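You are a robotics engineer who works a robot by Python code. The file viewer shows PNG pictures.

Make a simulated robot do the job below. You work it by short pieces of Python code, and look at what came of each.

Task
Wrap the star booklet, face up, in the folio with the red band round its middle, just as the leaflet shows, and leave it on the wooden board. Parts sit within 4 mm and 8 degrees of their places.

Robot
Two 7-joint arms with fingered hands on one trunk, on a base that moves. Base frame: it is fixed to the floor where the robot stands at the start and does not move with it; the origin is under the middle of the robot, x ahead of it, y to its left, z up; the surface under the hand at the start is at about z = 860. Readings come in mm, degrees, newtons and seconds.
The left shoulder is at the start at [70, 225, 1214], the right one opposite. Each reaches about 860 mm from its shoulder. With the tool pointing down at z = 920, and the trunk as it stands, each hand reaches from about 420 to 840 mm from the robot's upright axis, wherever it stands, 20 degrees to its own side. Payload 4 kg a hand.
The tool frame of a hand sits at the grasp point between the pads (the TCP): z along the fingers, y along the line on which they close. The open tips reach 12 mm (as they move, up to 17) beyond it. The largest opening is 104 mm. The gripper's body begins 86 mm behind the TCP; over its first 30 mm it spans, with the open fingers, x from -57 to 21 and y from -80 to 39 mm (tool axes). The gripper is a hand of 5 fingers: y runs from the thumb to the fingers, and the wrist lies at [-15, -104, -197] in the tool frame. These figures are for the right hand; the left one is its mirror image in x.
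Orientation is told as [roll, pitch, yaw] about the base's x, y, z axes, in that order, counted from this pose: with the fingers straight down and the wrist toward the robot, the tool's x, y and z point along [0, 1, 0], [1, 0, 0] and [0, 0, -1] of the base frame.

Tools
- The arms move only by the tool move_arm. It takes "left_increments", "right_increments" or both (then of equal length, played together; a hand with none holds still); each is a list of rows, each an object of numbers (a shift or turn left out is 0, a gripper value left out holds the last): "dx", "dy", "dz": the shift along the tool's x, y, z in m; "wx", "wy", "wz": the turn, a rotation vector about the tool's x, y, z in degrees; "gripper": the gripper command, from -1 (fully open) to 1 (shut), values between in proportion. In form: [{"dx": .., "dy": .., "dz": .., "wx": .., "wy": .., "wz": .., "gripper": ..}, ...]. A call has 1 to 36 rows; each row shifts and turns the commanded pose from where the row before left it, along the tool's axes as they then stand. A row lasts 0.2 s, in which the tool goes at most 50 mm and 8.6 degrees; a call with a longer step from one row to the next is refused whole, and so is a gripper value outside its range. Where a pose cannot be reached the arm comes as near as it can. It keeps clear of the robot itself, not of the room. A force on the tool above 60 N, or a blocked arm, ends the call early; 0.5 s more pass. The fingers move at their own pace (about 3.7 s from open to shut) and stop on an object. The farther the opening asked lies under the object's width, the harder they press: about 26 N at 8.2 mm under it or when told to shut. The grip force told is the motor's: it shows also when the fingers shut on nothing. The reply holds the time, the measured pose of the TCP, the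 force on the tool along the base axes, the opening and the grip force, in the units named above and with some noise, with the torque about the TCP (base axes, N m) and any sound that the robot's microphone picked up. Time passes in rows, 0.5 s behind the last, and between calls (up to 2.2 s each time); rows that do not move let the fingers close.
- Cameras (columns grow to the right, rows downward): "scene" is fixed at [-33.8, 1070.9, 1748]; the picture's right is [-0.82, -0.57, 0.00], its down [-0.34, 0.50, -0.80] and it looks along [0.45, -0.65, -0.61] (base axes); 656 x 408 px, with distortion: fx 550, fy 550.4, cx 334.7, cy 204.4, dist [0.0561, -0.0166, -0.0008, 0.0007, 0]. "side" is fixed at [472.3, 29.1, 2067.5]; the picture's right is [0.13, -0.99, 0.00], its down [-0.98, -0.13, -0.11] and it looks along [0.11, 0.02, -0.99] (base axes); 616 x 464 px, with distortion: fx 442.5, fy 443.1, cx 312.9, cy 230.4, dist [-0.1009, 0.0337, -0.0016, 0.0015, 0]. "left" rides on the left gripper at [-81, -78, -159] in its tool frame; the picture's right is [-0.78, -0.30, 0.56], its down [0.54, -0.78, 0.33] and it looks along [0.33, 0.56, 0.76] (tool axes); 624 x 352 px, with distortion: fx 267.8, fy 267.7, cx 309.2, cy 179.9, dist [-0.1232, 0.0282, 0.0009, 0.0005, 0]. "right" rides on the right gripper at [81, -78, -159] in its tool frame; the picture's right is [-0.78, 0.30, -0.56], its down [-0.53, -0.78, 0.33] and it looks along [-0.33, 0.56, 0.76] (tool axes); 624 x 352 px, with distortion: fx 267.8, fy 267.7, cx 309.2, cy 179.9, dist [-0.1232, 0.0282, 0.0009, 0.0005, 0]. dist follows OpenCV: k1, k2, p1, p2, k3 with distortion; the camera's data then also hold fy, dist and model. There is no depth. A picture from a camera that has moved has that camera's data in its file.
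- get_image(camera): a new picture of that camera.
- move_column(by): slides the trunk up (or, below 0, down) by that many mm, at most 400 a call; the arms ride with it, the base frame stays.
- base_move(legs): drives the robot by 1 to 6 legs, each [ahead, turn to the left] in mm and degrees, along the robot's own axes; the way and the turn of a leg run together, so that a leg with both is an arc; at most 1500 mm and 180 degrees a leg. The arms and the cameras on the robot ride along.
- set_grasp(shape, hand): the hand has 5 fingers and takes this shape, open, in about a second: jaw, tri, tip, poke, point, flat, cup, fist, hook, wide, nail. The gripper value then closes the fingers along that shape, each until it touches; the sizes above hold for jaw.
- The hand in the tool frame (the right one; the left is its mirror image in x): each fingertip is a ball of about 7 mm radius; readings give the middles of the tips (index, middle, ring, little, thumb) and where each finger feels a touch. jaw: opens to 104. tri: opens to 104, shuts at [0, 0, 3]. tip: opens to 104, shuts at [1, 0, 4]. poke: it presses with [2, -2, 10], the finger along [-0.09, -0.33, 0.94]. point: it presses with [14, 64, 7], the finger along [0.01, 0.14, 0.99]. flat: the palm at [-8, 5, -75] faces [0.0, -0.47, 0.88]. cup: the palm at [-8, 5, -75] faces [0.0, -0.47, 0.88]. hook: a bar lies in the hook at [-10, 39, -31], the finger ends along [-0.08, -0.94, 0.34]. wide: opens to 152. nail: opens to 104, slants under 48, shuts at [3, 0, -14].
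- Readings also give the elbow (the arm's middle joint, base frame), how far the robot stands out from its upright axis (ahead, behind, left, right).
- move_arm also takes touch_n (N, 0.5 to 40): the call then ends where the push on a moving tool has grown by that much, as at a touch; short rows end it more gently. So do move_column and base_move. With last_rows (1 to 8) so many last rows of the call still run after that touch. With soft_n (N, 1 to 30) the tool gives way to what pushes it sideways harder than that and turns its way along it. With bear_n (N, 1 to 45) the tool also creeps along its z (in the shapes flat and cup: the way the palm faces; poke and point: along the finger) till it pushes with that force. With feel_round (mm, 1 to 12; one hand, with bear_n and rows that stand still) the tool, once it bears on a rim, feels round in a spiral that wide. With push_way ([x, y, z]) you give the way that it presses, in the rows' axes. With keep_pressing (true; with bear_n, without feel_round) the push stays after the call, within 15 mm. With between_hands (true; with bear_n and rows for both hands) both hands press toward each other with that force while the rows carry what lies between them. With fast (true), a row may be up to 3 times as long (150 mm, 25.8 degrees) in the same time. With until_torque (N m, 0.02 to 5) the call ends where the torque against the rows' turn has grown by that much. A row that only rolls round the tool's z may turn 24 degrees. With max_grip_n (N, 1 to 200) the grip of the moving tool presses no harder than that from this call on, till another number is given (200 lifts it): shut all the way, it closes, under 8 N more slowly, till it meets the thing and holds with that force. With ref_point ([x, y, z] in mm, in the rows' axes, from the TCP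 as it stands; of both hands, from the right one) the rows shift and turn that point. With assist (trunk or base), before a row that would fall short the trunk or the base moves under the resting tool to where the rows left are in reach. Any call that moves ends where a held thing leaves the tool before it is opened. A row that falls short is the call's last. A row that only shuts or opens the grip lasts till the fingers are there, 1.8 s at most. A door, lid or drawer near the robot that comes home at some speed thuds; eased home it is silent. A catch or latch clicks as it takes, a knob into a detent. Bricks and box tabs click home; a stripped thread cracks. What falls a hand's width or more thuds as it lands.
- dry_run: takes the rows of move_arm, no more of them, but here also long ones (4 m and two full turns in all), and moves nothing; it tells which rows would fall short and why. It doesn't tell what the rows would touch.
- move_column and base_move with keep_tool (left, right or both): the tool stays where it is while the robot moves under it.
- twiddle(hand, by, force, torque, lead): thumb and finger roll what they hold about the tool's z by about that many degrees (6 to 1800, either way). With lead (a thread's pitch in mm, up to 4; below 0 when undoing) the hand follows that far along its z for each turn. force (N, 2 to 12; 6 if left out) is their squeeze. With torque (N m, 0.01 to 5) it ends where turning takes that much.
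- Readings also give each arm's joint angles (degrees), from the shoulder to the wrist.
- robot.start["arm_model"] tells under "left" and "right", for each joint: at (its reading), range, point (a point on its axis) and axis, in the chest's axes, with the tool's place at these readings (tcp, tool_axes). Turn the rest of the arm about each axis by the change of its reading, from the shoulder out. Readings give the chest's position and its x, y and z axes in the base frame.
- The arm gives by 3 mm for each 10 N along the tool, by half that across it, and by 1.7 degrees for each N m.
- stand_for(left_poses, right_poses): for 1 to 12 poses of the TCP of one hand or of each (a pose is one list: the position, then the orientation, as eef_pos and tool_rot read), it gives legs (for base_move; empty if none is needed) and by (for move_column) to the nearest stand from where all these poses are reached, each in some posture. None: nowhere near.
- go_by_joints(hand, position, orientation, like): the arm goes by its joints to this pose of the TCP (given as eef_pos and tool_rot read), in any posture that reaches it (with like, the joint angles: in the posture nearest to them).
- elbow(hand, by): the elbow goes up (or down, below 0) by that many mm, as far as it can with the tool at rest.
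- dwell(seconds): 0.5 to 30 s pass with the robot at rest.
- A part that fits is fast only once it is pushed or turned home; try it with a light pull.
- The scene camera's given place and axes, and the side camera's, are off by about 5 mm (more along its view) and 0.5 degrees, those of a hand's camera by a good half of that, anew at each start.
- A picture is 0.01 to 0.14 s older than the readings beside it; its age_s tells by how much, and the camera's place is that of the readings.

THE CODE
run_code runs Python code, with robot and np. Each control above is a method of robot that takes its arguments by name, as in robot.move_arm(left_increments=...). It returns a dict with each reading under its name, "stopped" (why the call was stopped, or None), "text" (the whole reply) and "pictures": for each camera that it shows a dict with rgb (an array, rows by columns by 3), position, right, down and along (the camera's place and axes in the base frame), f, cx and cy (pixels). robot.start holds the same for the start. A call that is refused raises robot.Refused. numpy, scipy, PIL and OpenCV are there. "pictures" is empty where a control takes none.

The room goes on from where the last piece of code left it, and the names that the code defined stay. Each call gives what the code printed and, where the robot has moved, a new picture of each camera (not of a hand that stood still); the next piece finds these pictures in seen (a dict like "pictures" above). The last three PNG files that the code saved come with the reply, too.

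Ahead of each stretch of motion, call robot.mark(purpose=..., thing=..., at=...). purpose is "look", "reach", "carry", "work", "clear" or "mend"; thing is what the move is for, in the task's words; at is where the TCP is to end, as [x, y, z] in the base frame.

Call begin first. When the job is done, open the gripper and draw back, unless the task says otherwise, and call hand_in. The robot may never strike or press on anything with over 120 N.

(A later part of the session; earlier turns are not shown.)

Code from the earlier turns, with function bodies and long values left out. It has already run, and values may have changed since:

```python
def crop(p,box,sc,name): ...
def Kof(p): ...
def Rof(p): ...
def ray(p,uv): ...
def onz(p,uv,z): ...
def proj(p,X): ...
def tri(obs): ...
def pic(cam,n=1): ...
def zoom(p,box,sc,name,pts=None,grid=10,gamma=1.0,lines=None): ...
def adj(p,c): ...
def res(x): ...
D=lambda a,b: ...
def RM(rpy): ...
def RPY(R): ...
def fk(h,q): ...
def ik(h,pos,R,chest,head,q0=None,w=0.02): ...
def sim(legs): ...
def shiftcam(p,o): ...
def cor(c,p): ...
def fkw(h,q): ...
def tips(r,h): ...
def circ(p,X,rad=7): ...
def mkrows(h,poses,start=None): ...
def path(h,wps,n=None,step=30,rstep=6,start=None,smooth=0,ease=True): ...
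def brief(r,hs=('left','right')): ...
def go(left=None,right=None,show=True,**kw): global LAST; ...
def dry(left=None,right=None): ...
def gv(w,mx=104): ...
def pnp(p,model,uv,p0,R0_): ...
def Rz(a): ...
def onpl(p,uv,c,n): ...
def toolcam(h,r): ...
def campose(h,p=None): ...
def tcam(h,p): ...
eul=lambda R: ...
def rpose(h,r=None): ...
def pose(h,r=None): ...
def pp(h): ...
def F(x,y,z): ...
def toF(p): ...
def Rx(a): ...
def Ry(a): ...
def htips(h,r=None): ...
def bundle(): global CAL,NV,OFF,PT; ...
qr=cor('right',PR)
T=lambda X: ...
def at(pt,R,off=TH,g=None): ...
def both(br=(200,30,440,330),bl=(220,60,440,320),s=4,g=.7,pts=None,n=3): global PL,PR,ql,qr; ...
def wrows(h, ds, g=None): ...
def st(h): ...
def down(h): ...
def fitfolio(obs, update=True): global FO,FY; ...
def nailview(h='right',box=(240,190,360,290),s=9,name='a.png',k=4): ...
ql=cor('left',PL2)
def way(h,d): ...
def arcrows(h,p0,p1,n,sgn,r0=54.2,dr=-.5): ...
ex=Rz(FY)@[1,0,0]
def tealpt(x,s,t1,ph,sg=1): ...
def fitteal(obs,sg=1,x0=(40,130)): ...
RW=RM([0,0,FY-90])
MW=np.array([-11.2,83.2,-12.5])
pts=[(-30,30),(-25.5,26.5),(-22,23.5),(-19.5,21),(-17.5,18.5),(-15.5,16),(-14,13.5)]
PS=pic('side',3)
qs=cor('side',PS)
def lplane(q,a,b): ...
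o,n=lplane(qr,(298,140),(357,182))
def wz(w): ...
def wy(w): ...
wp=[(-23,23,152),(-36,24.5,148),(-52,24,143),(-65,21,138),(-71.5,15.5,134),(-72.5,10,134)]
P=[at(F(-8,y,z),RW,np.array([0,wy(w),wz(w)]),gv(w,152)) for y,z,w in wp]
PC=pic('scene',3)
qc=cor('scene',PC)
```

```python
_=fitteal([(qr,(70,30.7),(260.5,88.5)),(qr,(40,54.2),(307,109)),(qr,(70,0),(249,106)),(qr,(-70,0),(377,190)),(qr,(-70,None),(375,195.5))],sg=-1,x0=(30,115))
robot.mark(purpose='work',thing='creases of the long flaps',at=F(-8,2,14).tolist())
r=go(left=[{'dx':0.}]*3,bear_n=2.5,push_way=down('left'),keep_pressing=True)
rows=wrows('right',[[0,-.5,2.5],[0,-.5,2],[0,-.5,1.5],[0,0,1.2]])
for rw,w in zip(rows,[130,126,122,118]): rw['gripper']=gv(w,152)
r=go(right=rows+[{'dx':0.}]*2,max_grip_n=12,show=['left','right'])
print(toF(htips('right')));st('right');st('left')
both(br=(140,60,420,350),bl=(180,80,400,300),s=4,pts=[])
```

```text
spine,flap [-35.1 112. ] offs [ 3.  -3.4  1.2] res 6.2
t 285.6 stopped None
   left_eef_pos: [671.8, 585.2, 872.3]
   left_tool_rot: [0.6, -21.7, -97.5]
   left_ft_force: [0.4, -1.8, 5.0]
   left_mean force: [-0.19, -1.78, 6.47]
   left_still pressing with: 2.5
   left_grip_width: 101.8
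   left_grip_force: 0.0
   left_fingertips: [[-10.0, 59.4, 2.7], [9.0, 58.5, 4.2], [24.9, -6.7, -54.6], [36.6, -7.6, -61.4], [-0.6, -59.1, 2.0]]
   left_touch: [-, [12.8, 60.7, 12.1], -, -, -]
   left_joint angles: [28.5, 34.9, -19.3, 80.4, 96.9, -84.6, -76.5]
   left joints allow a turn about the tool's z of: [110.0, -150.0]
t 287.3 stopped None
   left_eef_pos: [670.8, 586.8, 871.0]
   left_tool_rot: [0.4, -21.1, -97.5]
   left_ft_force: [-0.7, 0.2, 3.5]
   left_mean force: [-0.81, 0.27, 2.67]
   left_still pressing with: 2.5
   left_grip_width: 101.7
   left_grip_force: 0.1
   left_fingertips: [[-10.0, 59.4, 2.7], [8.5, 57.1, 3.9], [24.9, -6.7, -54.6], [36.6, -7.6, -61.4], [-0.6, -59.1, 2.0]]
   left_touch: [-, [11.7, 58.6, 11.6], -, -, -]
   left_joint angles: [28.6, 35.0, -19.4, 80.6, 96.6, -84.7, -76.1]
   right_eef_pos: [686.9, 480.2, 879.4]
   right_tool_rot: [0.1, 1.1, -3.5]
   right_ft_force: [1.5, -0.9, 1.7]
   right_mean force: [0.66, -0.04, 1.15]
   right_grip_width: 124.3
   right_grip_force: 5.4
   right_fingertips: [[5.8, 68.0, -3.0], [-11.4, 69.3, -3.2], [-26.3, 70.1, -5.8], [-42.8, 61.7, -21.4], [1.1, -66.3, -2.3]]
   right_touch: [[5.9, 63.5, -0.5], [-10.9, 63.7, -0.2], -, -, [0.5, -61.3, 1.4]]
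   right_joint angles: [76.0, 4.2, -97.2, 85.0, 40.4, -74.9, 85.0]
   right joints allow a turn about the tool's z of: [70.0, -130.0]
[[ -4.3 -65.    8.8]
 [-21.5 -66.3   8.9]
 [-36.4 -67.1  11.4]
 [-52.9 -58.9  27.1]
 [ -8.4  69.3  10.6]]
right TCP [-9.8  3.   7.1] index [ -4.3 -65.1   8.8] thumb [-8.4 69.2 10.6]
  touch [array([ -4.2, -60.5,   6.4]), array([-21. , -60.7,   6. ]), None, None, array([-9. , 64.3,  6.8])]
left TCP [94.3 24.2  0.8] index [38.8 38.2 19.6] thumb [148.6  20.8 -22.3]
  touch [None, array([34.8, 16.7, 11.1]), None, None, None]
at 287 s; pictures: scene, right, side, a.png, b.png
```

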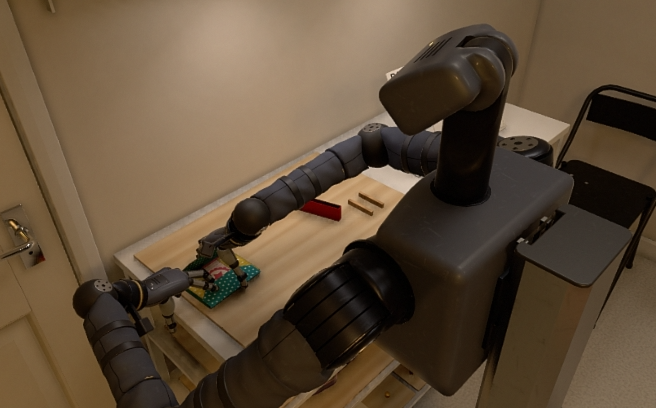

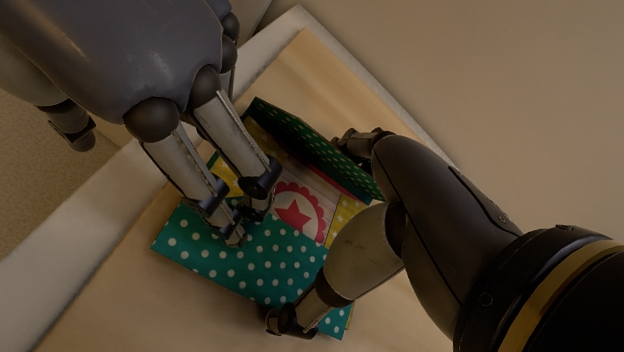

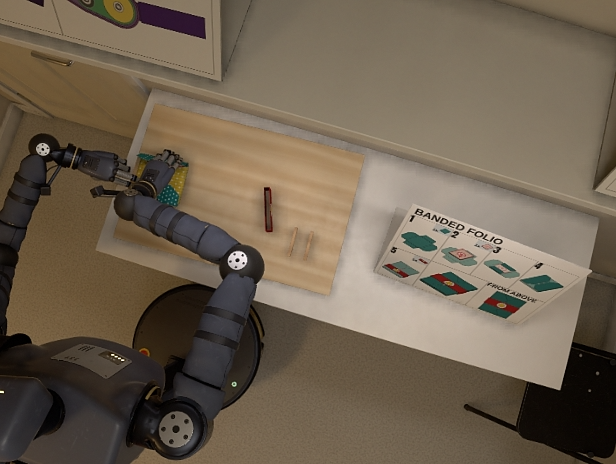

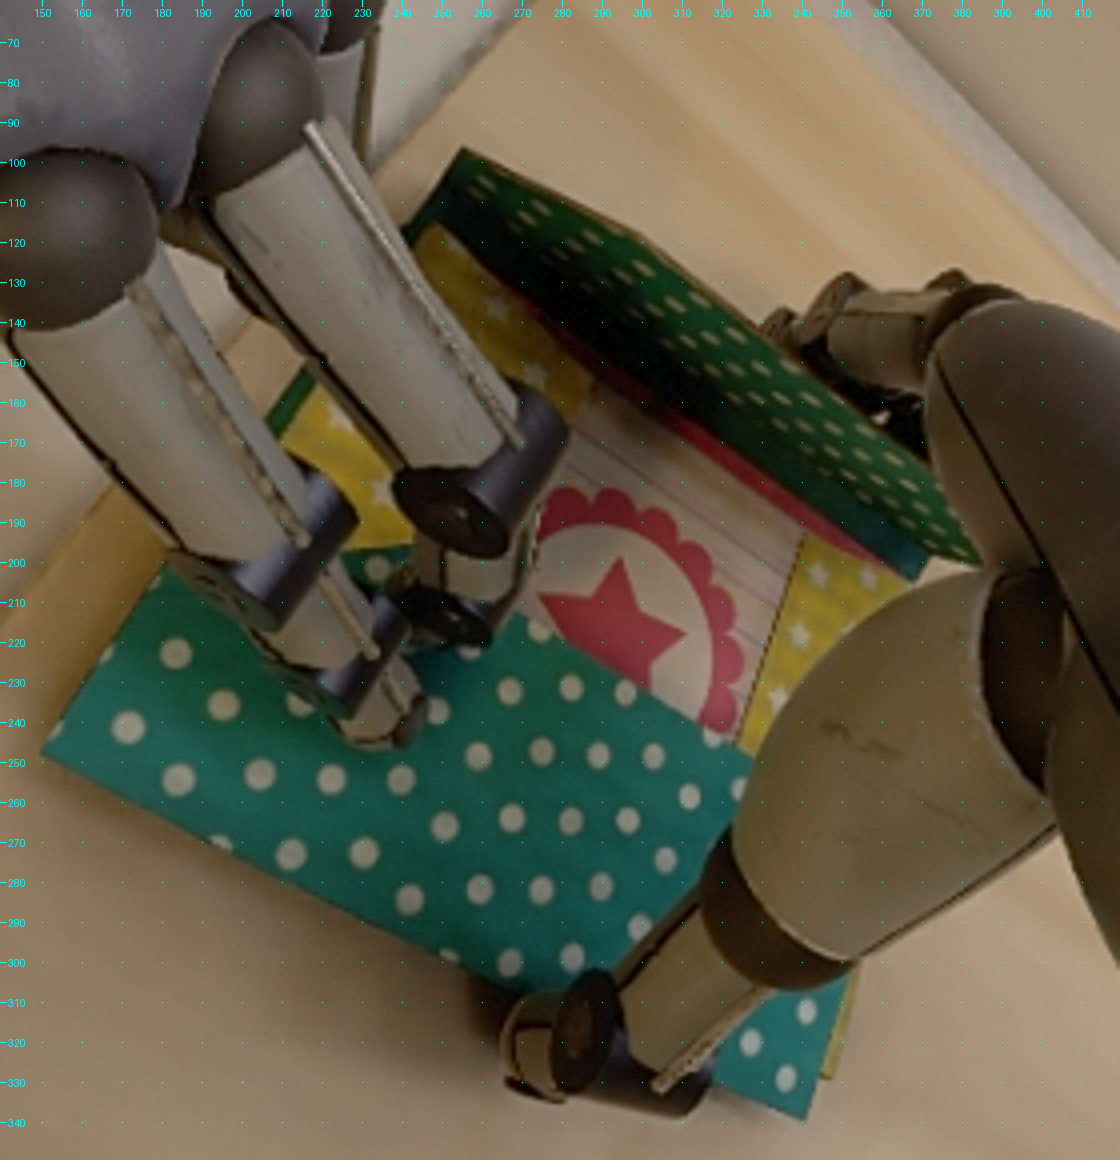

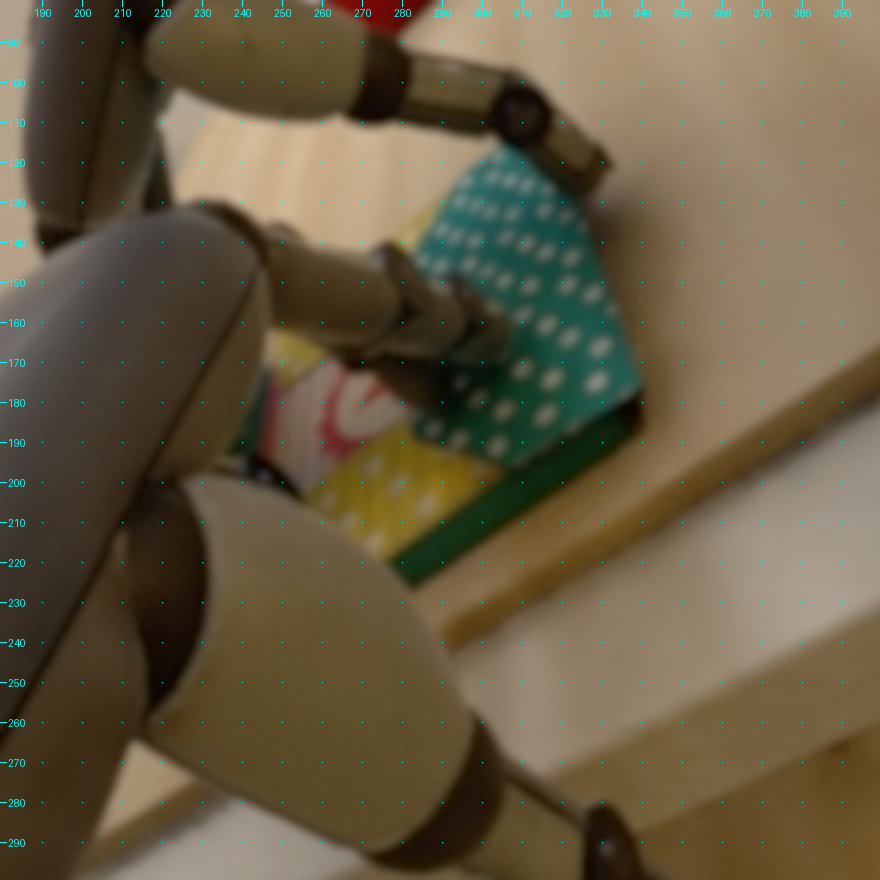

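```python
zoom(qr,(340,170,400,220),16,'a.png',gamma=.55)
for nm,uv in [('f4',(385,200.5)),('oh',(372,197)),('bFR',(368,204.5)),('ohN',(340.5,339))]:
    print(nm,[toF(onpl(qr,uv,F(x,0,0),ex)) for x in (-70,-67,-64)])
PC=pic('scene',4);qc=cor('scene',PC);zoom(qc,(160,230,280,320),9,'b.png',gamma=.6)
PS=pic('side',4);qs=cor('side',PS);zoom(qs,(110,135,210,225),10,'c.png',gamma=.7)
```

```text
f4 [array([-70. , -54.9,  17.7]), array([-67. , -52. ,  20.9]), array([-64. , -49.2,  24.2])]
oh [array([-70. , -65.1,  -1.1]), array([-67. , -62. ,   2.5]), array([-64. , -59. ,   6.1])]
bFR [array([-70. , -57.3,  -4.6]), array([-67. , -54.4,  -0.9]), array([-64. , -51.5,   2.8])]
ohN [array([-70. ,  64.3,   0.2]), array([-67. ,  64.6,   3.8]), array([-64. ,  65. ,   7.3])]
at 287 s; pictures: a.png, b.png, c.png
```

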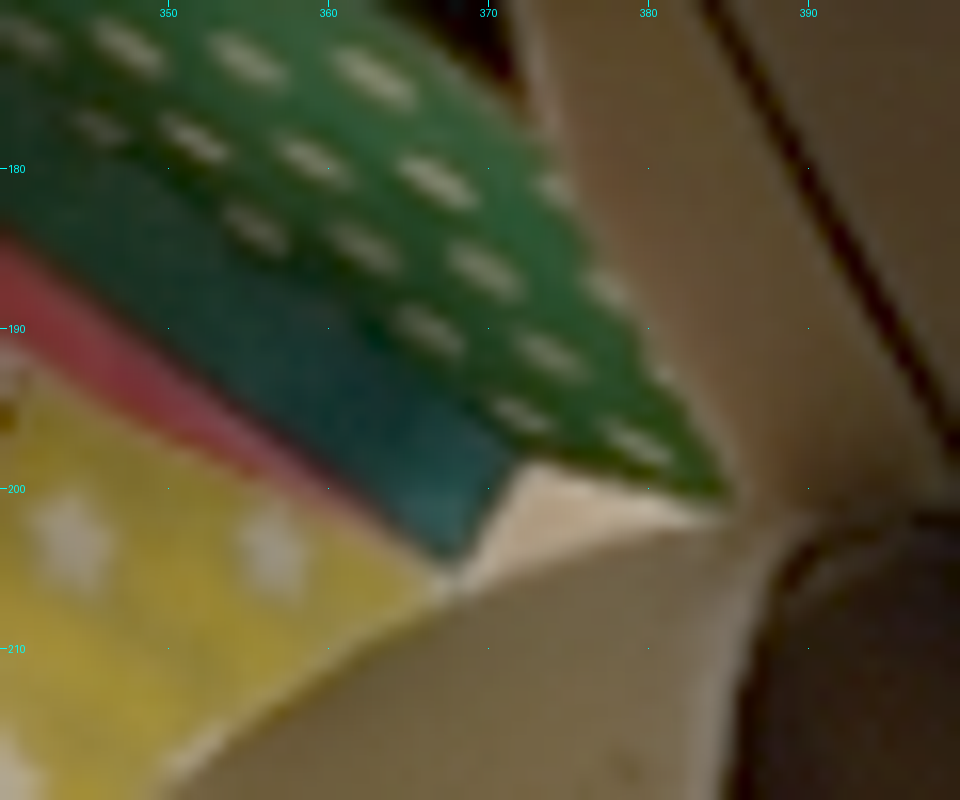

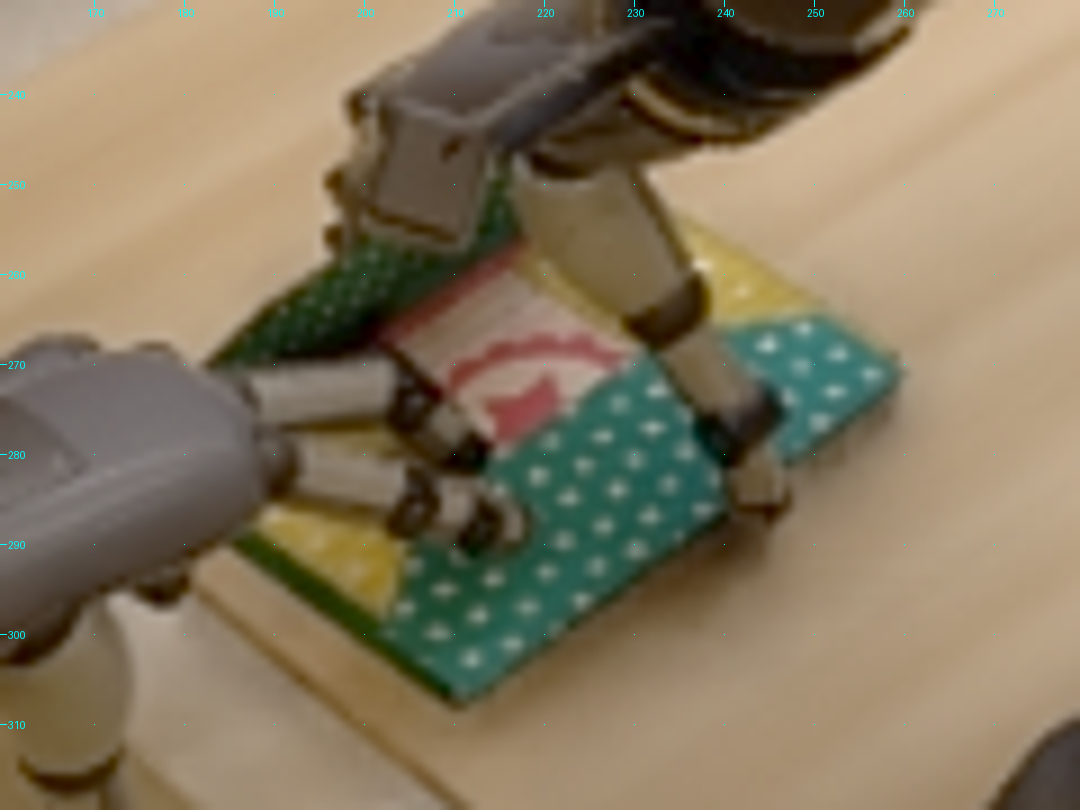

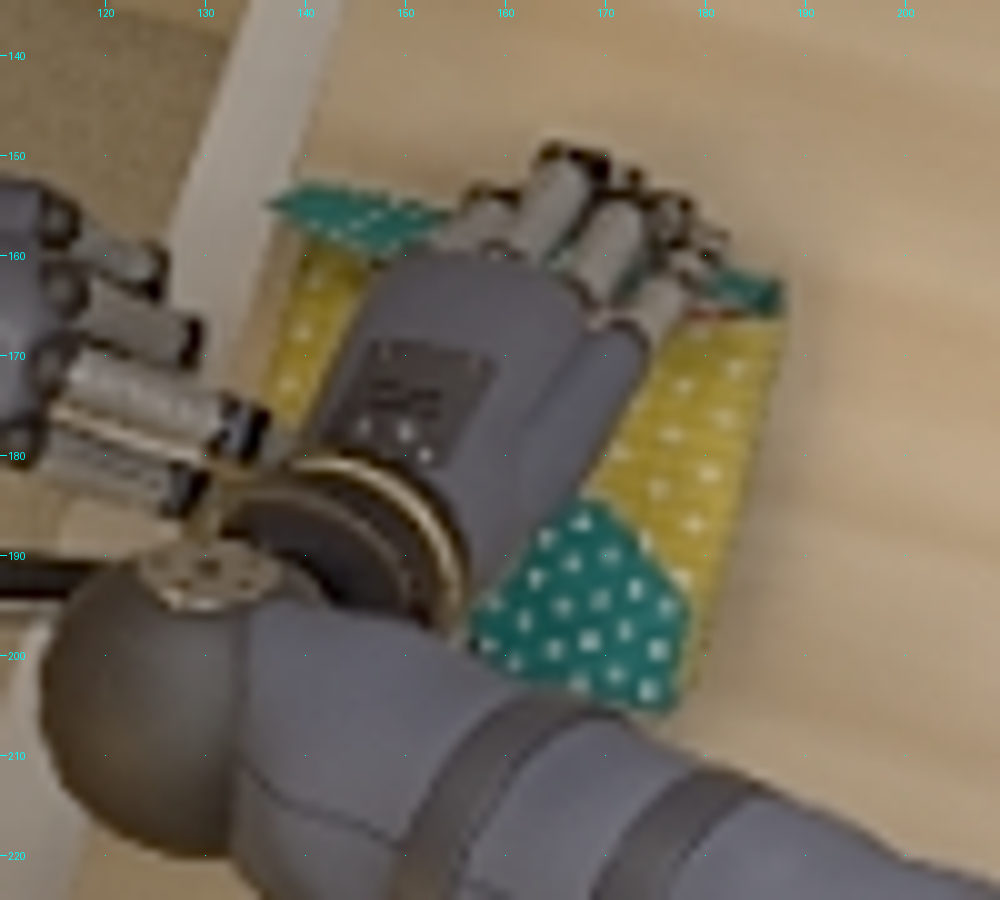

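```python
rows=wrows('right',[[0,0,2],[0,.3,1.6],[0,.3,1.2],[0,.3,.8]])
for rw,w in zip(rows,[114,111,108,105]): rw['gripper']=gv(w,152);rw['wx']=-.35
r=go(right=rows+[{'dx':0.}]*3,max_grip_n=14,show=['left','right'])
print(toF(htips('right')));st('right');st('left')
both(br=(140,60,420,350),bl=(180,80,400,300),s=4,pts=[])
```

```text
t 289.3 stopped None
   left_eef_pos: [672.1, 587.7, 869.4]
   left_tool_rot: [0.4, -21.0, -97.4]
   left_ft_force: [-0.1, 0.1, 1.1]
   left_mean force: [0.34, 0.23, 1.08]
   left_still pressing with: 2.5
   left_grip_width: 102.1
   left_grip_force: 0.0
   left_fingertips: [[-10.0, 59.4, 2.7], [9.3, 60.5, 4.3], [24.9, -6.7, -54.6], [36.6, -7.6, -61.4], [-0.6, -59.1, 2.0]]
   left_touch: [-, [10.3, 59.0, 9.9], -, -, -]
   left_joint angles: [28.5, 35.0, -19.5, 80.3, 96.4, -84.6, -76.3]
   right_eef_pos: [687.6, 481.6, 883.4]
   right_tool_rot: [-0.2, -0.2, -3.4]
   right_ft_force: [-0.5, -0.4, 1.8]
   right_mean force: [-1.03, -0.27, 1.57]
   right_grip_width: 120.1
   right_grip_force: 4.7
   right_fingertips: [[6.0, 65.0, -1.4], [-11.0, 66.9, -1.0], [-27.0, 68.7, -5.6], [-41.8, 59.3, -20.3], [0.5, -62.8, -1.4]]
   right_touch: [[6.3, 60.0, 2.8], -, -, -, [-0.2, -59.9, 4.4]]
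   right_joint angles: [76.3, 4.3, -97.3, 86.1, 39.1, -75.8, 85.9]
   right joints allow a turn about the tool's z of: [70.0, -130.0]
[[ -3.1 -61.4  13.9]
 [-20.1 -63.2  13.6]
 [-36.1 -64.9  18.2]
 [-50.8 -55.4  32.9]
 [ -8.1  66.4  13.5]]
right TCP [-8.8  3.6 12.3] index [ -3.1 -61.4  13.9] thumb [-8.1 66.4 13.5]
  touch [array([ -2.8, -56.4,   9.7]), None, None, None, array([-8.8, 63.5,  7.7])]
left TCP [96.4 25.  -0.2] index [40.8 38.9 18.5] thumb [150.8  21.8 -23.3]
  touch [None, array([37.3, 18.7, 11.7]), None, None, None]
at 289 s; pictures: scene, right, side, a.png, b.png
```

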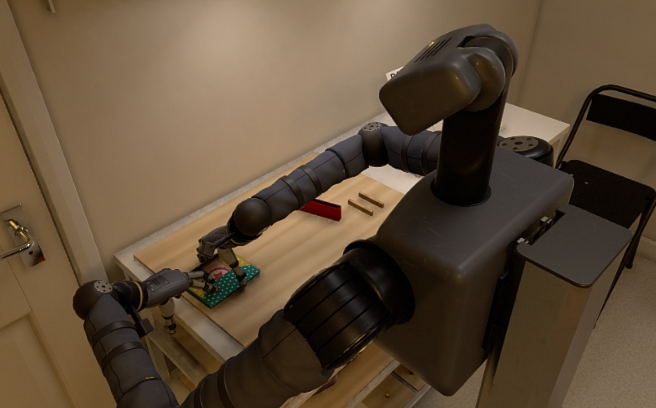

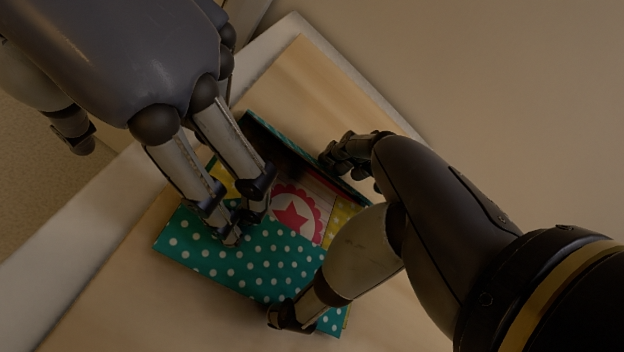

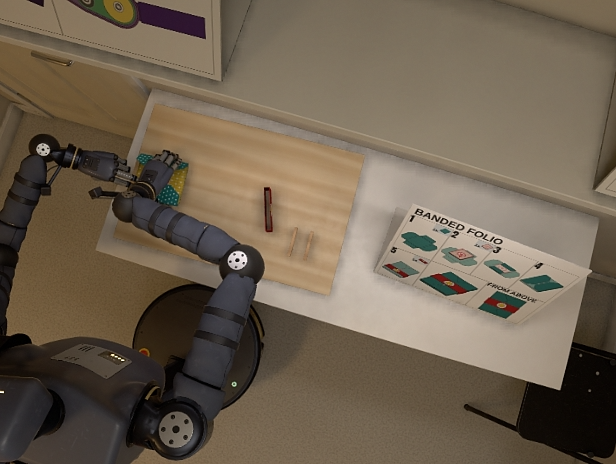

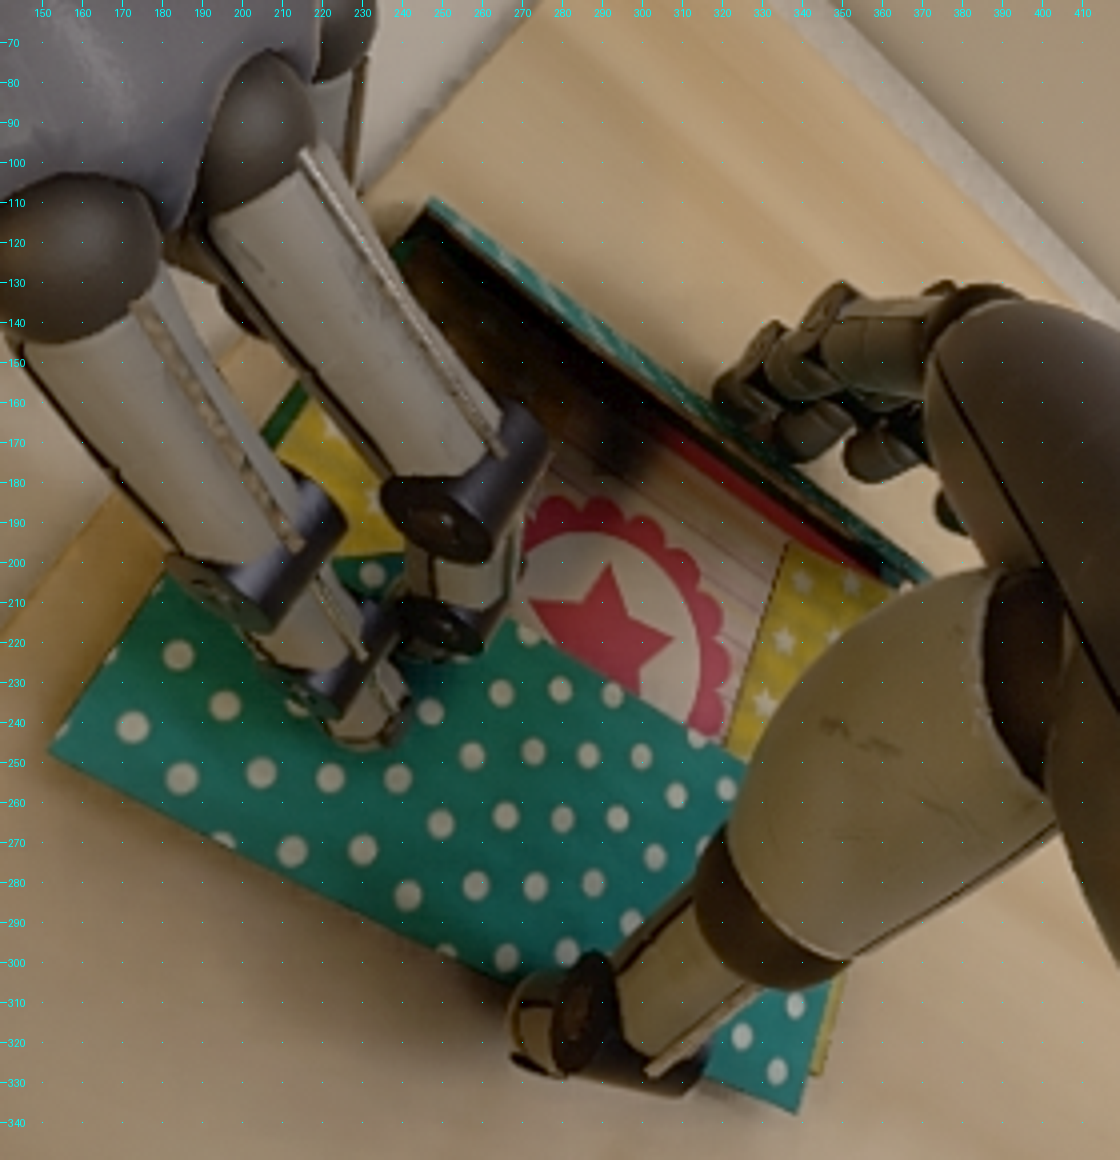

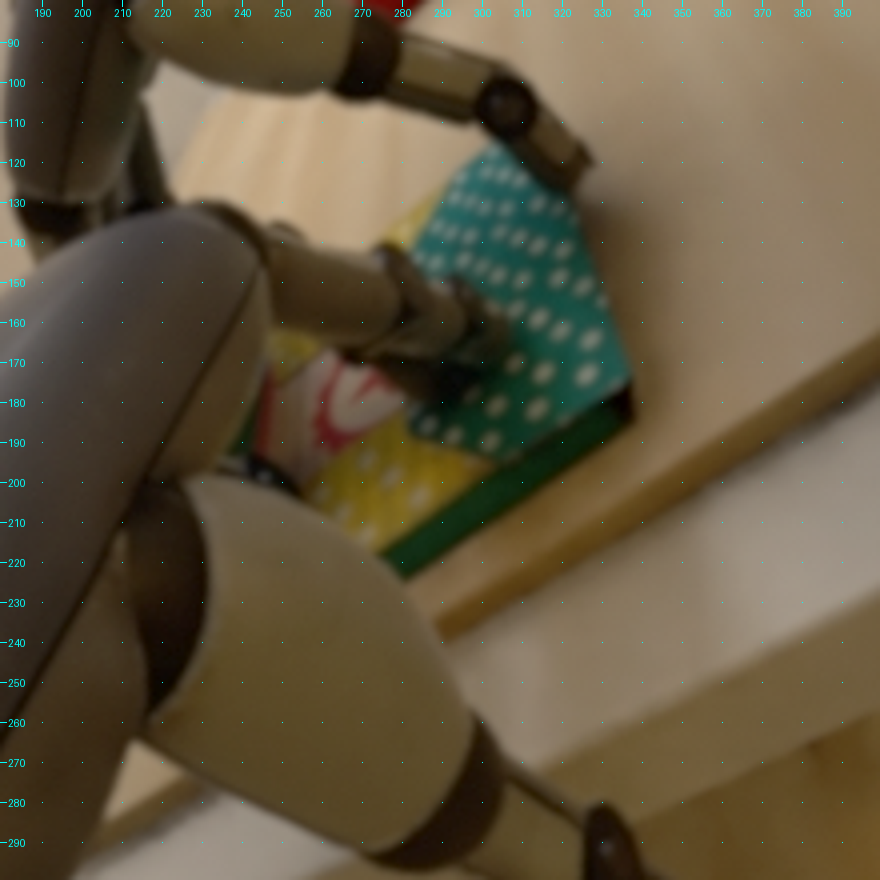

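```python
LAST=robot.dwell(seconds=1.0);brief(LAST);st('right');st('left')
```

```text
t 290.3 stopped None
   left_eef_pos: [671.9, 586.3, 867.6]
   left_tool_rot: [0.4, -21.0, -97.4]
   left_ft_force: [-0.2, 0.0, 2.2]
   left_mean force: [0.09, 0.04, 1.57]
   left_still pressing with: 2.5
   left_grip_width: 102.2
   left_grip_force: 0.1
   left_fingertips: [[-10.0, 59.4, 2.7], [8.7, 58.9, 3.9], [24.9, -6.7, -54.6], [36.6, -7.6, -61.4], [-0.6, -59.1, 2.0]]
   left_touch: [-, [8.3, 60.5, 11.8], -, -, -]
   left_joint angles: [28.5, 34.9, -19.5, 80.1, 96.4, -84.6, -76.5]
   right_eef_pos: [687.6, 481.6, 883.4]
   right_tool_rot: [-0.1, -0.2, -3.4]
   right_ft_force: [-0.2, 0.5, 2.2]
   right_mean force: [-0.58, 0.13, 2.14]
   right_grip_width: 120.1
   right_grip_force: 4.9
   right_fingertips: [[6.0, 65.0, -1.4], [-11.0, 66.9, -1.0], [-26.8, 69.9, -6.8], [-41.8, 59.3, -20.3], [-0.4, -62.1, -0.8]]
   right_touch: [[5.4, 59.5, 2.6], -, -, -, [0.4, -60.2, 3.7]]
   right_joint angles: [76.3, 4.3, -97.3, 86.1, 39.2, -75.7, 85.9]
right TCP [-8.8  3.7 12.3] index [ -3.  -61.4  13.9] thumb [-9.  65.8 12.9]
  touch [array([ -3.6, -55.9,   9.9]), None, None, None, array([-8.2, 63.8,  8.4])]
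left TCP [95.5 25.  -1.1] index [39.9 38.8 17.8] thumb [149.8  21.9 -24.2]
  touch [None, array([34.4, 20.8,  9.7]), None, None, None]
at 290 s; pictures: scene, side
```

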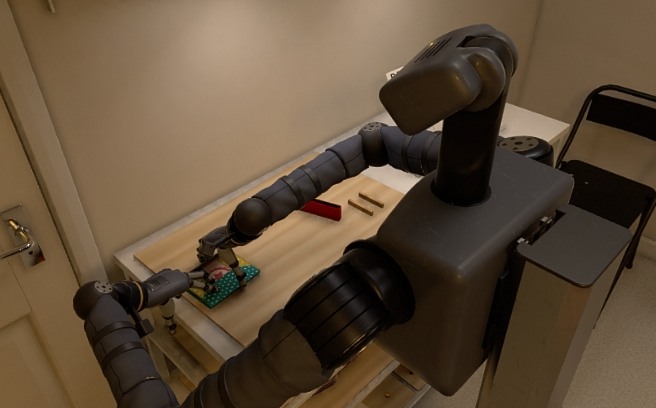

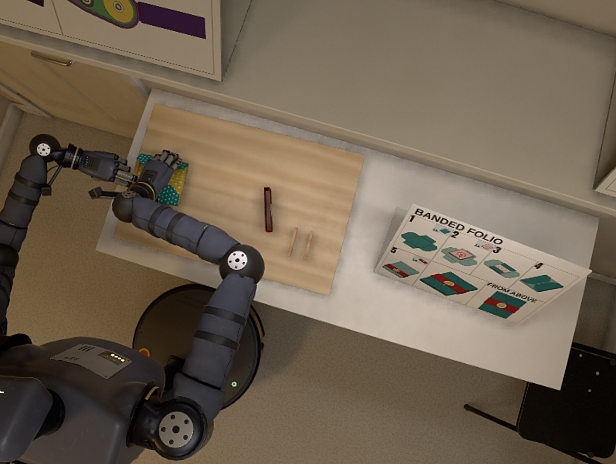

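```python
robot.mark(purpose='mend',thing='creases of the long flaps',at=F(-8,3,4.5).tolist())
rows=[{'gripper':gv(134,152)}]+wrows('right',[[0,-.3,-3.5],[0,-.3,-3],[0,0,-1.3]])
for rw in rows[1:]: rw['wx']=.15
r=go(right=rows,show=['right']);st('right')
r=go(right=[{'gripper':gv(104,152)}]+[{'dx':0.}]*3,max_grip_n=18,show=['left','right'])
print(toF(htips('right')));st('right');st('left')
both(br=(140,60,420,350),bl=(180,80,400,300),s=4,pts=[])
```

```text
t 292.9 stopped None
   right_eef_pos: [686.4, 481.2, 875.4]
   right_tool_rot: [-0.2, -0.4, -3.5]
   right_ft_force: [-0.2, 0.2, -0.5]
   right_grip_width: 134.5
   right_grip_force: 0.0
   right_fingertips: [[6.2, 72.9, -6.8], [-11.1, 73.9, -5.8], [-26.8, 75.0, -9.5], [-43.4, 70.9, -30.0], [0.0, -74.6, -7.6]]
   right_joint angles: [76.5, 4.1, -98.8, 85.9, 39.0, -74.7, 87.1]
   right joints allow a turn about the tool's z of: [70.0, -130.0]
right TCP [-8.   4.   4.6] index [ -2.1 -68.9  11.7] thumb [-7.6 78.6 11.9]
t 294.5 stopped None
   left_eef_pos: [672.7, 587.1, 868.9]
   left_tool_rot: [0.4, -21.3, -97.3]
   left_ft_force: [1.6, -0.5, 2.0]
   left_mean force: [0.47, 0.26, 2.7]
   left_still pressing with: 2.5
   left_grip_width: 102.3
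   left_grip_force: 0.2
   left_fingertips: [[-10.0, 59.4, 2.7], [8.7, 58.9, 3.9], [24.9, -6.7, -54.6], [36.6, -7.6, -61.4], [-0.6, -59.1, 2.0]]
   left_touch: [-, [4.8, 59.7, 11.2], -, -, -]
   left_joint angles: [28.4, 35.0, -19.4, 80.4, 96.5, -84.5, -76.3]
   right_eef_pos: [687.5, 482.4, 877.4]
   right_tool_rot: [0.0, -0.4, -3.5]
   right_ft_force: [2.3, 0.3, 4.2]
   right_mean force: [1.59, 0.01, 2.7]
   right_grip_width: 116.3
   right_grip_force: 4.6
   right_fingertips: [[6.3, 65.6, -0.1], [-10.8, 66.7, 0.3], [-27.6, 64.2, -2.7], [-42.8, 55.7, -17.6], [0.4, -65.4, -3.7]]
   right_touch: [[6.3, 62.4, 3.1], [-11.1, 63.3, 3.9], -, -, [0.6, -58.9, -1.9]]
   right_joint angles: [76.7, 4.2, -98.6, 85.8, 39.3, -74.7, 86.8]
   right joints allow a turn about the tool's z of: [70.0, -130.0]
[[ -2.6 -64.    8.7]
 [-19.7 -65.    8.2]
 [-36.5 -62.4  11.2]
 [-51.6 -53.7  26.1]
 [ -7.8  67.1  11.5]]
right TCP [-8.5  1.6  8.2] index [ -2.6 -64.    8.7] thumb [-7.8 67.1 11.5]
  touch [array([ -2.5, -60.8,   5.4]), array([-19.9, -61.6,   4.6]), None, None, array([-7.7, 60.6,  9.7])]
left TCP [95.8 25.3 -0.9] index [40.2 39.1 18.1] thumb [150.   22.2 -24.2]
  touch [None, array([35.9, 24.5, 10.4]), None, None, None]
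at 295 s; pictures: scene, right, side, a.png, b.png
```

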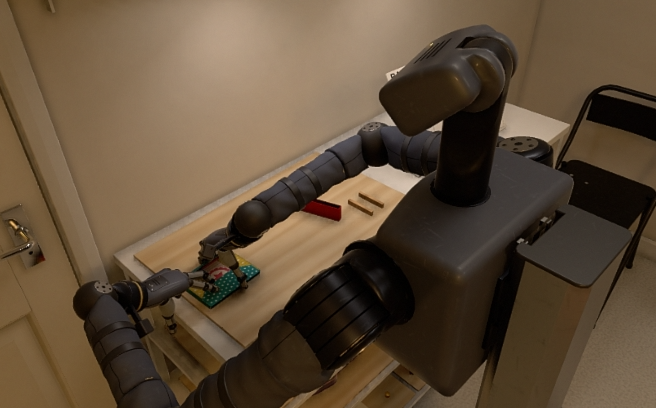

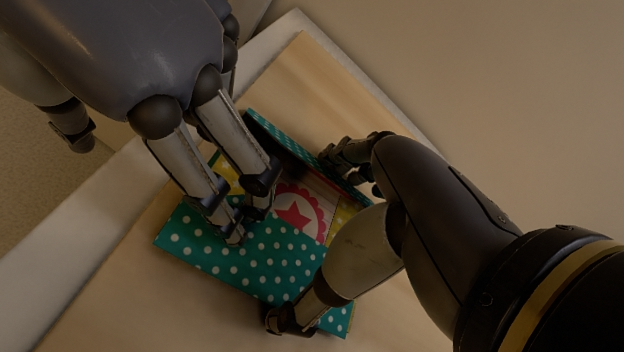

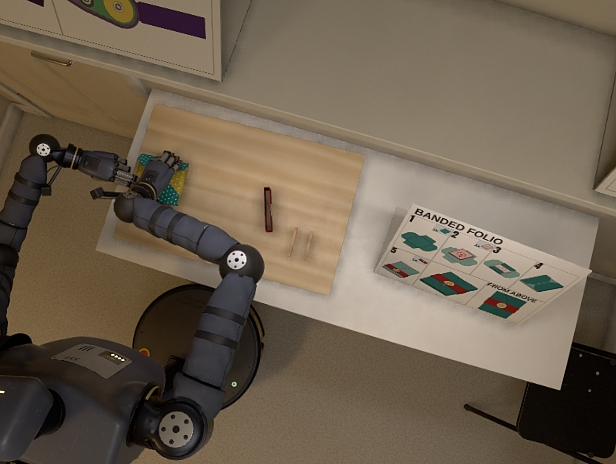

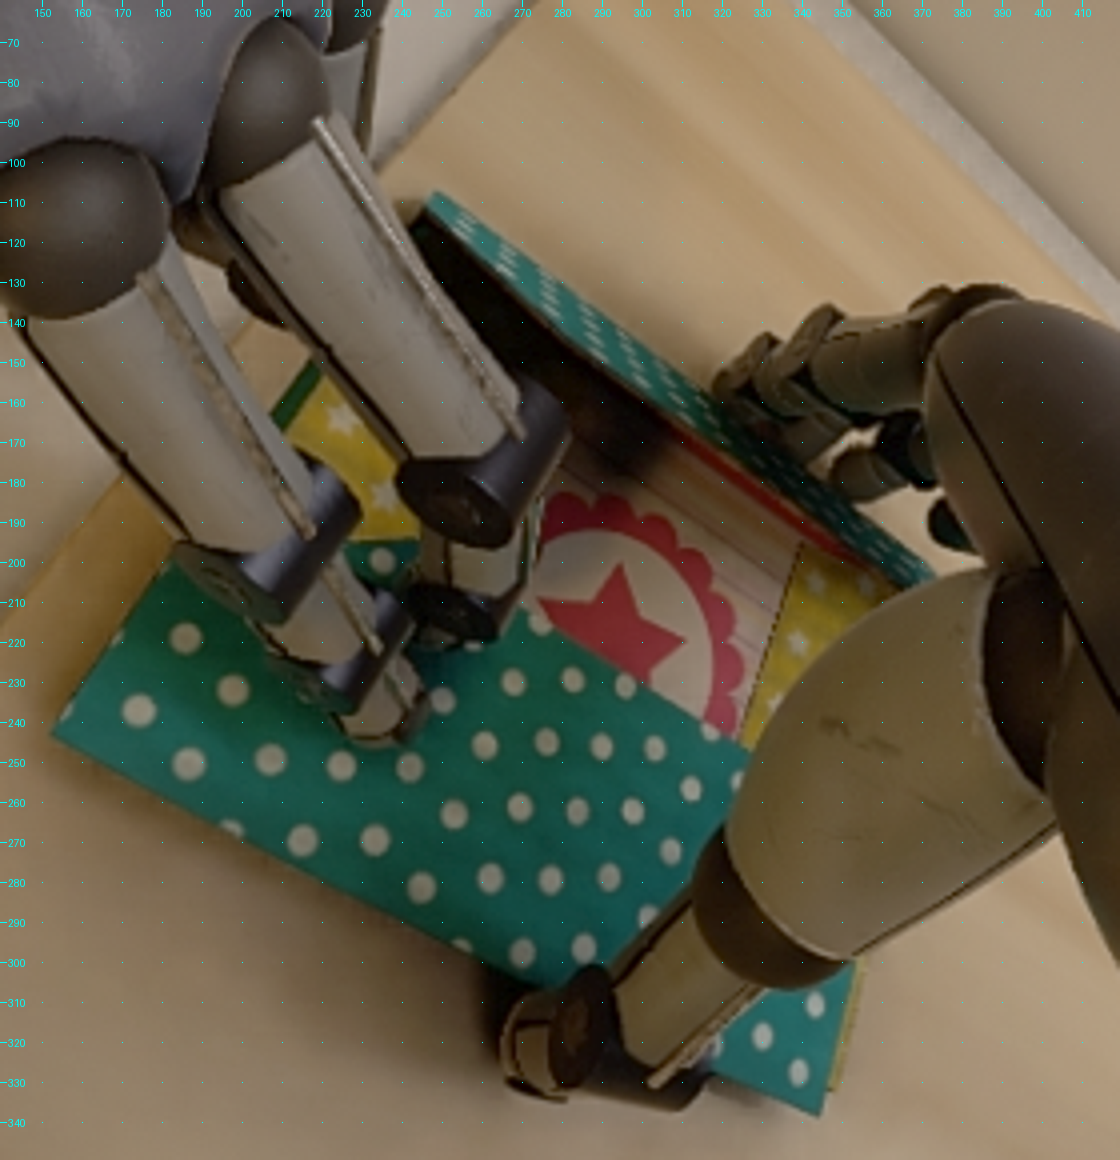

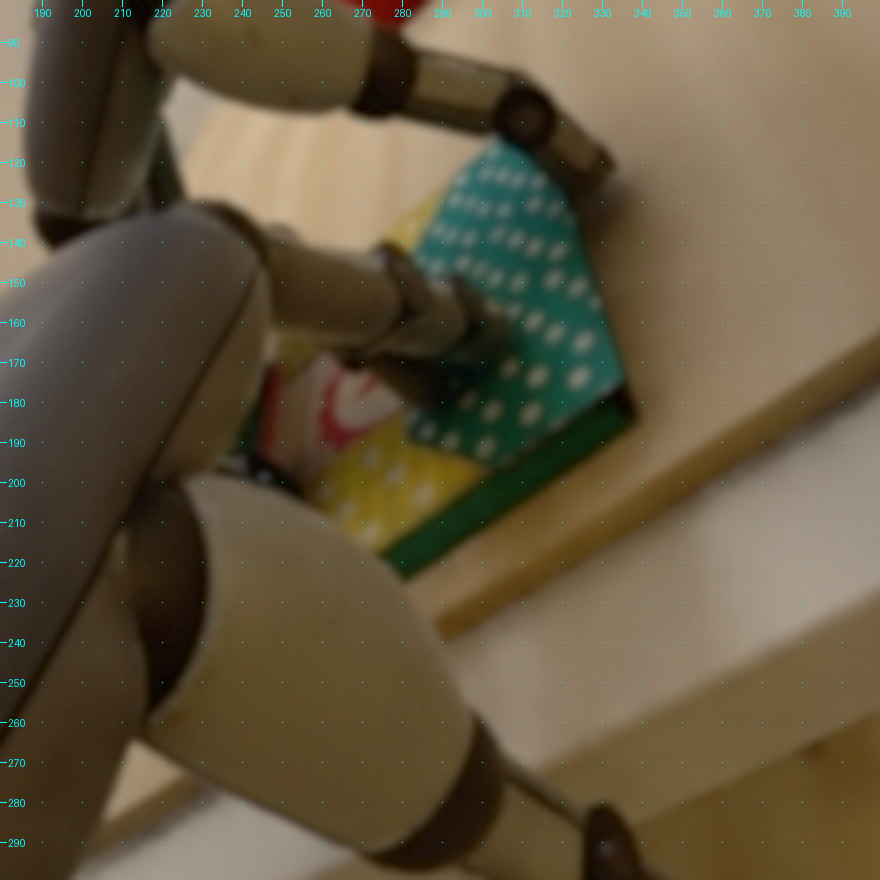

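```python
LAST=robot.dwell(seconds=1.0);brief(LAST);st('right');st('left')
both(br=(300,280,380,350),bl=(280,150,360,220),s=12,pts=[],g=.55)
for nm,q,uv,x in [('ohL',ql,(335.5,174.5),72),('bNL',ql,(338.5,184),72),('n1',ql,(302,196.5),72),('ysp bottom',ql,(280.5,224.5),72)]:
    print(nm,toF(onpl(q,uv,F(x,0,0),ex)))
```

```text
t 295.5 stopped None
   left_eef_pos: [672.5, 587.1, 868.7]
   left_tool_rot: [0.3, -21.2, -97.3]
   left_ft_force: [1.3, 0.9, 3.2]
   left_mean force: [1.21, 0.14, 2.73]
   left_still pressing with: 2.5
   left_grip_width: 102.1
   left_grip_force: 0.0
   left_fingertips: [[-10.0, 59.4, 2.7], [7.9, 60.0, 4.2], [24.9, -6.7, -54.6], [36.6, -7.6, -61.4], [-0.6, -59.1, 2.0]]
   left_touch: [-, [5.9, 59.6, 11.4], -, -, -]
   left_joint angles: [28.4, 35.0, -19.4, 80.4, 96.5, -84.5, -76.2]
   right_eef_pos: [687.4, 482.4, 877.5]
   right_tool_rot: [0.0, -0.3, -3.5]
   right_ft_force: [1.5, -0.5, 5.6]
   right_mean force: [1.44, 0.27, 4.17]
   right_grip_width: 116.2
   right_grip_force: 4.5
   right_fingertips: [[6.1, 65.4, 0.3], [-10.8, 66.7, 0.3], [-27.6, 64.2, -2.7], [-42.8, 55.7, -17.6], [-0.1, -66.0, -2.2]]
   right_touch: [[6.2, 62.1, 3.8], [-11.0, 63.9, 4.2], -, -, [0.3, -60.4, -2.1]]
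   right_joint angles: [76.7, 4.2, -98.5, 85.8, 39.4, -74.7, 86.8]
right TCP [-8.6  1.7  8.2] index [ -2.8 -63.7   8.2] thumb [-8.4 67.7 10.1]
  touch [array([ -2.7, -60.5,   4.7]), array([-19.9, -62.2,   4.3]), None, None, array([-8. , 62.1, 10. ])]
left TCP [95.7 25.5 -1.1] index [40.1 39.3 17.8] thumb [150.   22.4 -24.3]
  touch [None, array([35.8, 23.6,  9.9]), None, None, None]
ohL [72.  59.8  7. ]
bNL [72.  56.3 -1.8]
n1 [72.  28.5  9. ]
ysp bottom [72.  -3.4 -0.7]
at 296 s; pictures: scene, side, a.png, b.png
```

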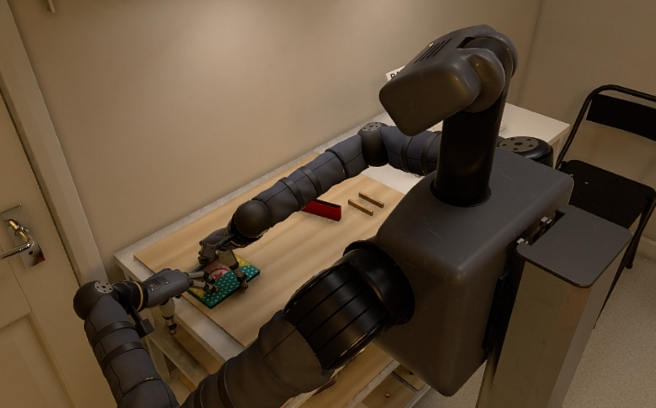

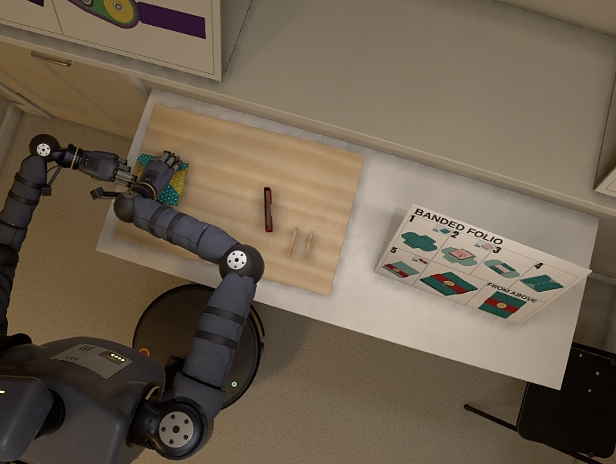

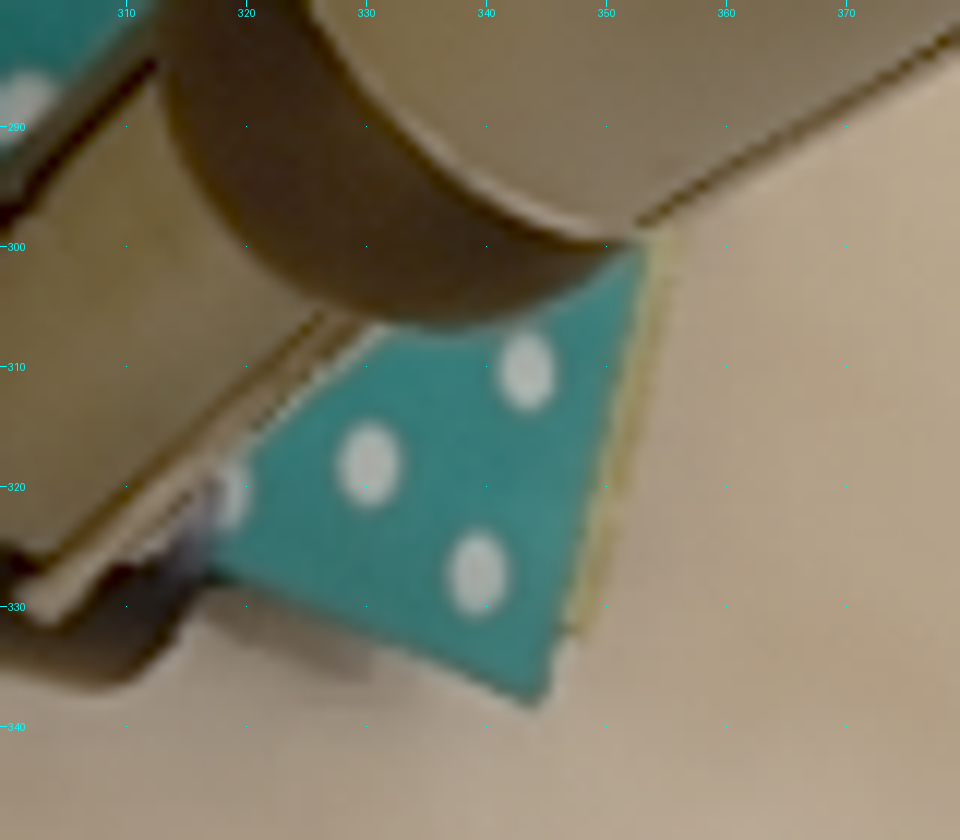

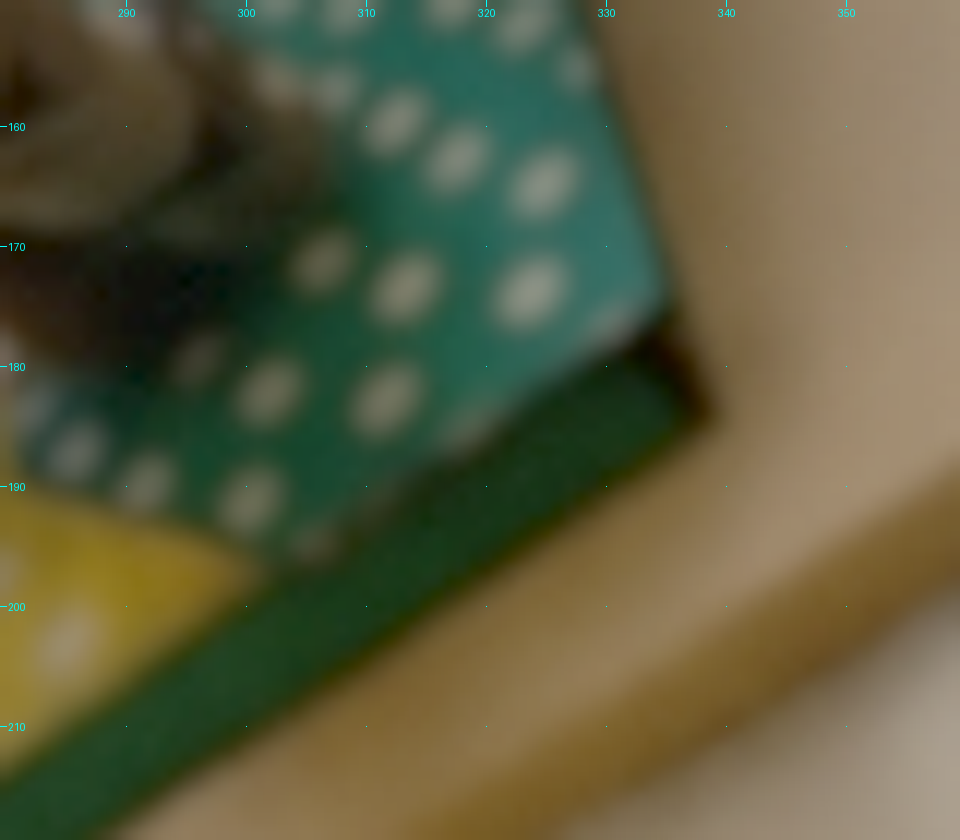

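```python
robot.mark(purpose='work',thing='creases of the long flaps',at=F(-8,2,9).tolist())
rows=[{'gripper':1.}]+wrows('right',[[0,0,.6]]*3)+[{'dx':0.}]*3
r=go(right=rows,max_grip_n=14,show=['left','right'])
st('right');st('left')
both(br=(140,60,420,350),bl=(220,100,380,260),s=4,pts=[])
```

```text
t 297.1 stopped None
   left_eef_pos: [672.6, 587.3, 868.8]
   left_tool_rot: [0.3, -21.1, -97.4]
   left_ft_force: [0.7, 0.2, 2.9]
   left_mean force: [0.81, -0.42, 2.36]
   left_still pressing with: 2.5
   left_grip_width: 101.6
   left_grip_force: 0.1
   left_fingertips: [[-10.0, 59.4, 2.7], [8.5, 59.1, 4.0], [24.9, -6.7, -54.6], [36.6, -7.6, -61.4], [-0.6, -59.1, 2.0]]
   left_touch: [[-9.2, 56.7, 9.8], [6.0, 60.1, 10.9], -, -, -]
   left_joint angles: [28.5, 35.0, -19.4, 80.3, 96.5, -84.6, -76.2]
   right_eef_pos: [686.3, 480.5, 877.9]
   right_tool_rot: [0.0, -0.1, -3.5]
   right_ft_force: [1.4, -1.3, 3.2]
   right_mean force: [1.52, -0.01, 3.36]
   right_grip_width: 116.8
   right_grip_force: 5.0
   right_fingertips: [[6.1, 65.4, 0.3], [-10.2, 65.2, 0.6], [-27.4, 63.9, -2.0], [-42.8, 55.7, -17.6], [-0.5, -64.4, -2.4]]
   right_touch: [[6.3, 62.1, 4.1], [-10.2, 61.9, 3.8], -, -, [-1.1, -57.9, -2.3]]
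   right_joint angles: [76.7, 4.2, -98.5, 85.9, 39.5, -74.9, 86.8]
   right joints allow a turn about the tool's z of: [70.0, -130.0]
right TCP [-8.3  4.2  7.5] index [ -2.6 -61.2   7.2] thumb [-8.5 68.6  9.8]
  touch [array([ -2.4, -57.9,   3.4]), array([-18.9, -57.7,   3.7]), None, None, array([-9.1, 62.1,  9.7])]
left TCP [95.8 23.8 -1.3] index [40.2 37.7 17.5] thumb [150.1  20.6 -24.4]
  touch [array([40.1, 36.9,  9.9]), array([35.5, 21.9, 10.1]), None, None, None]
at 297 s; pictures: scene, side, a.png, b.png
```

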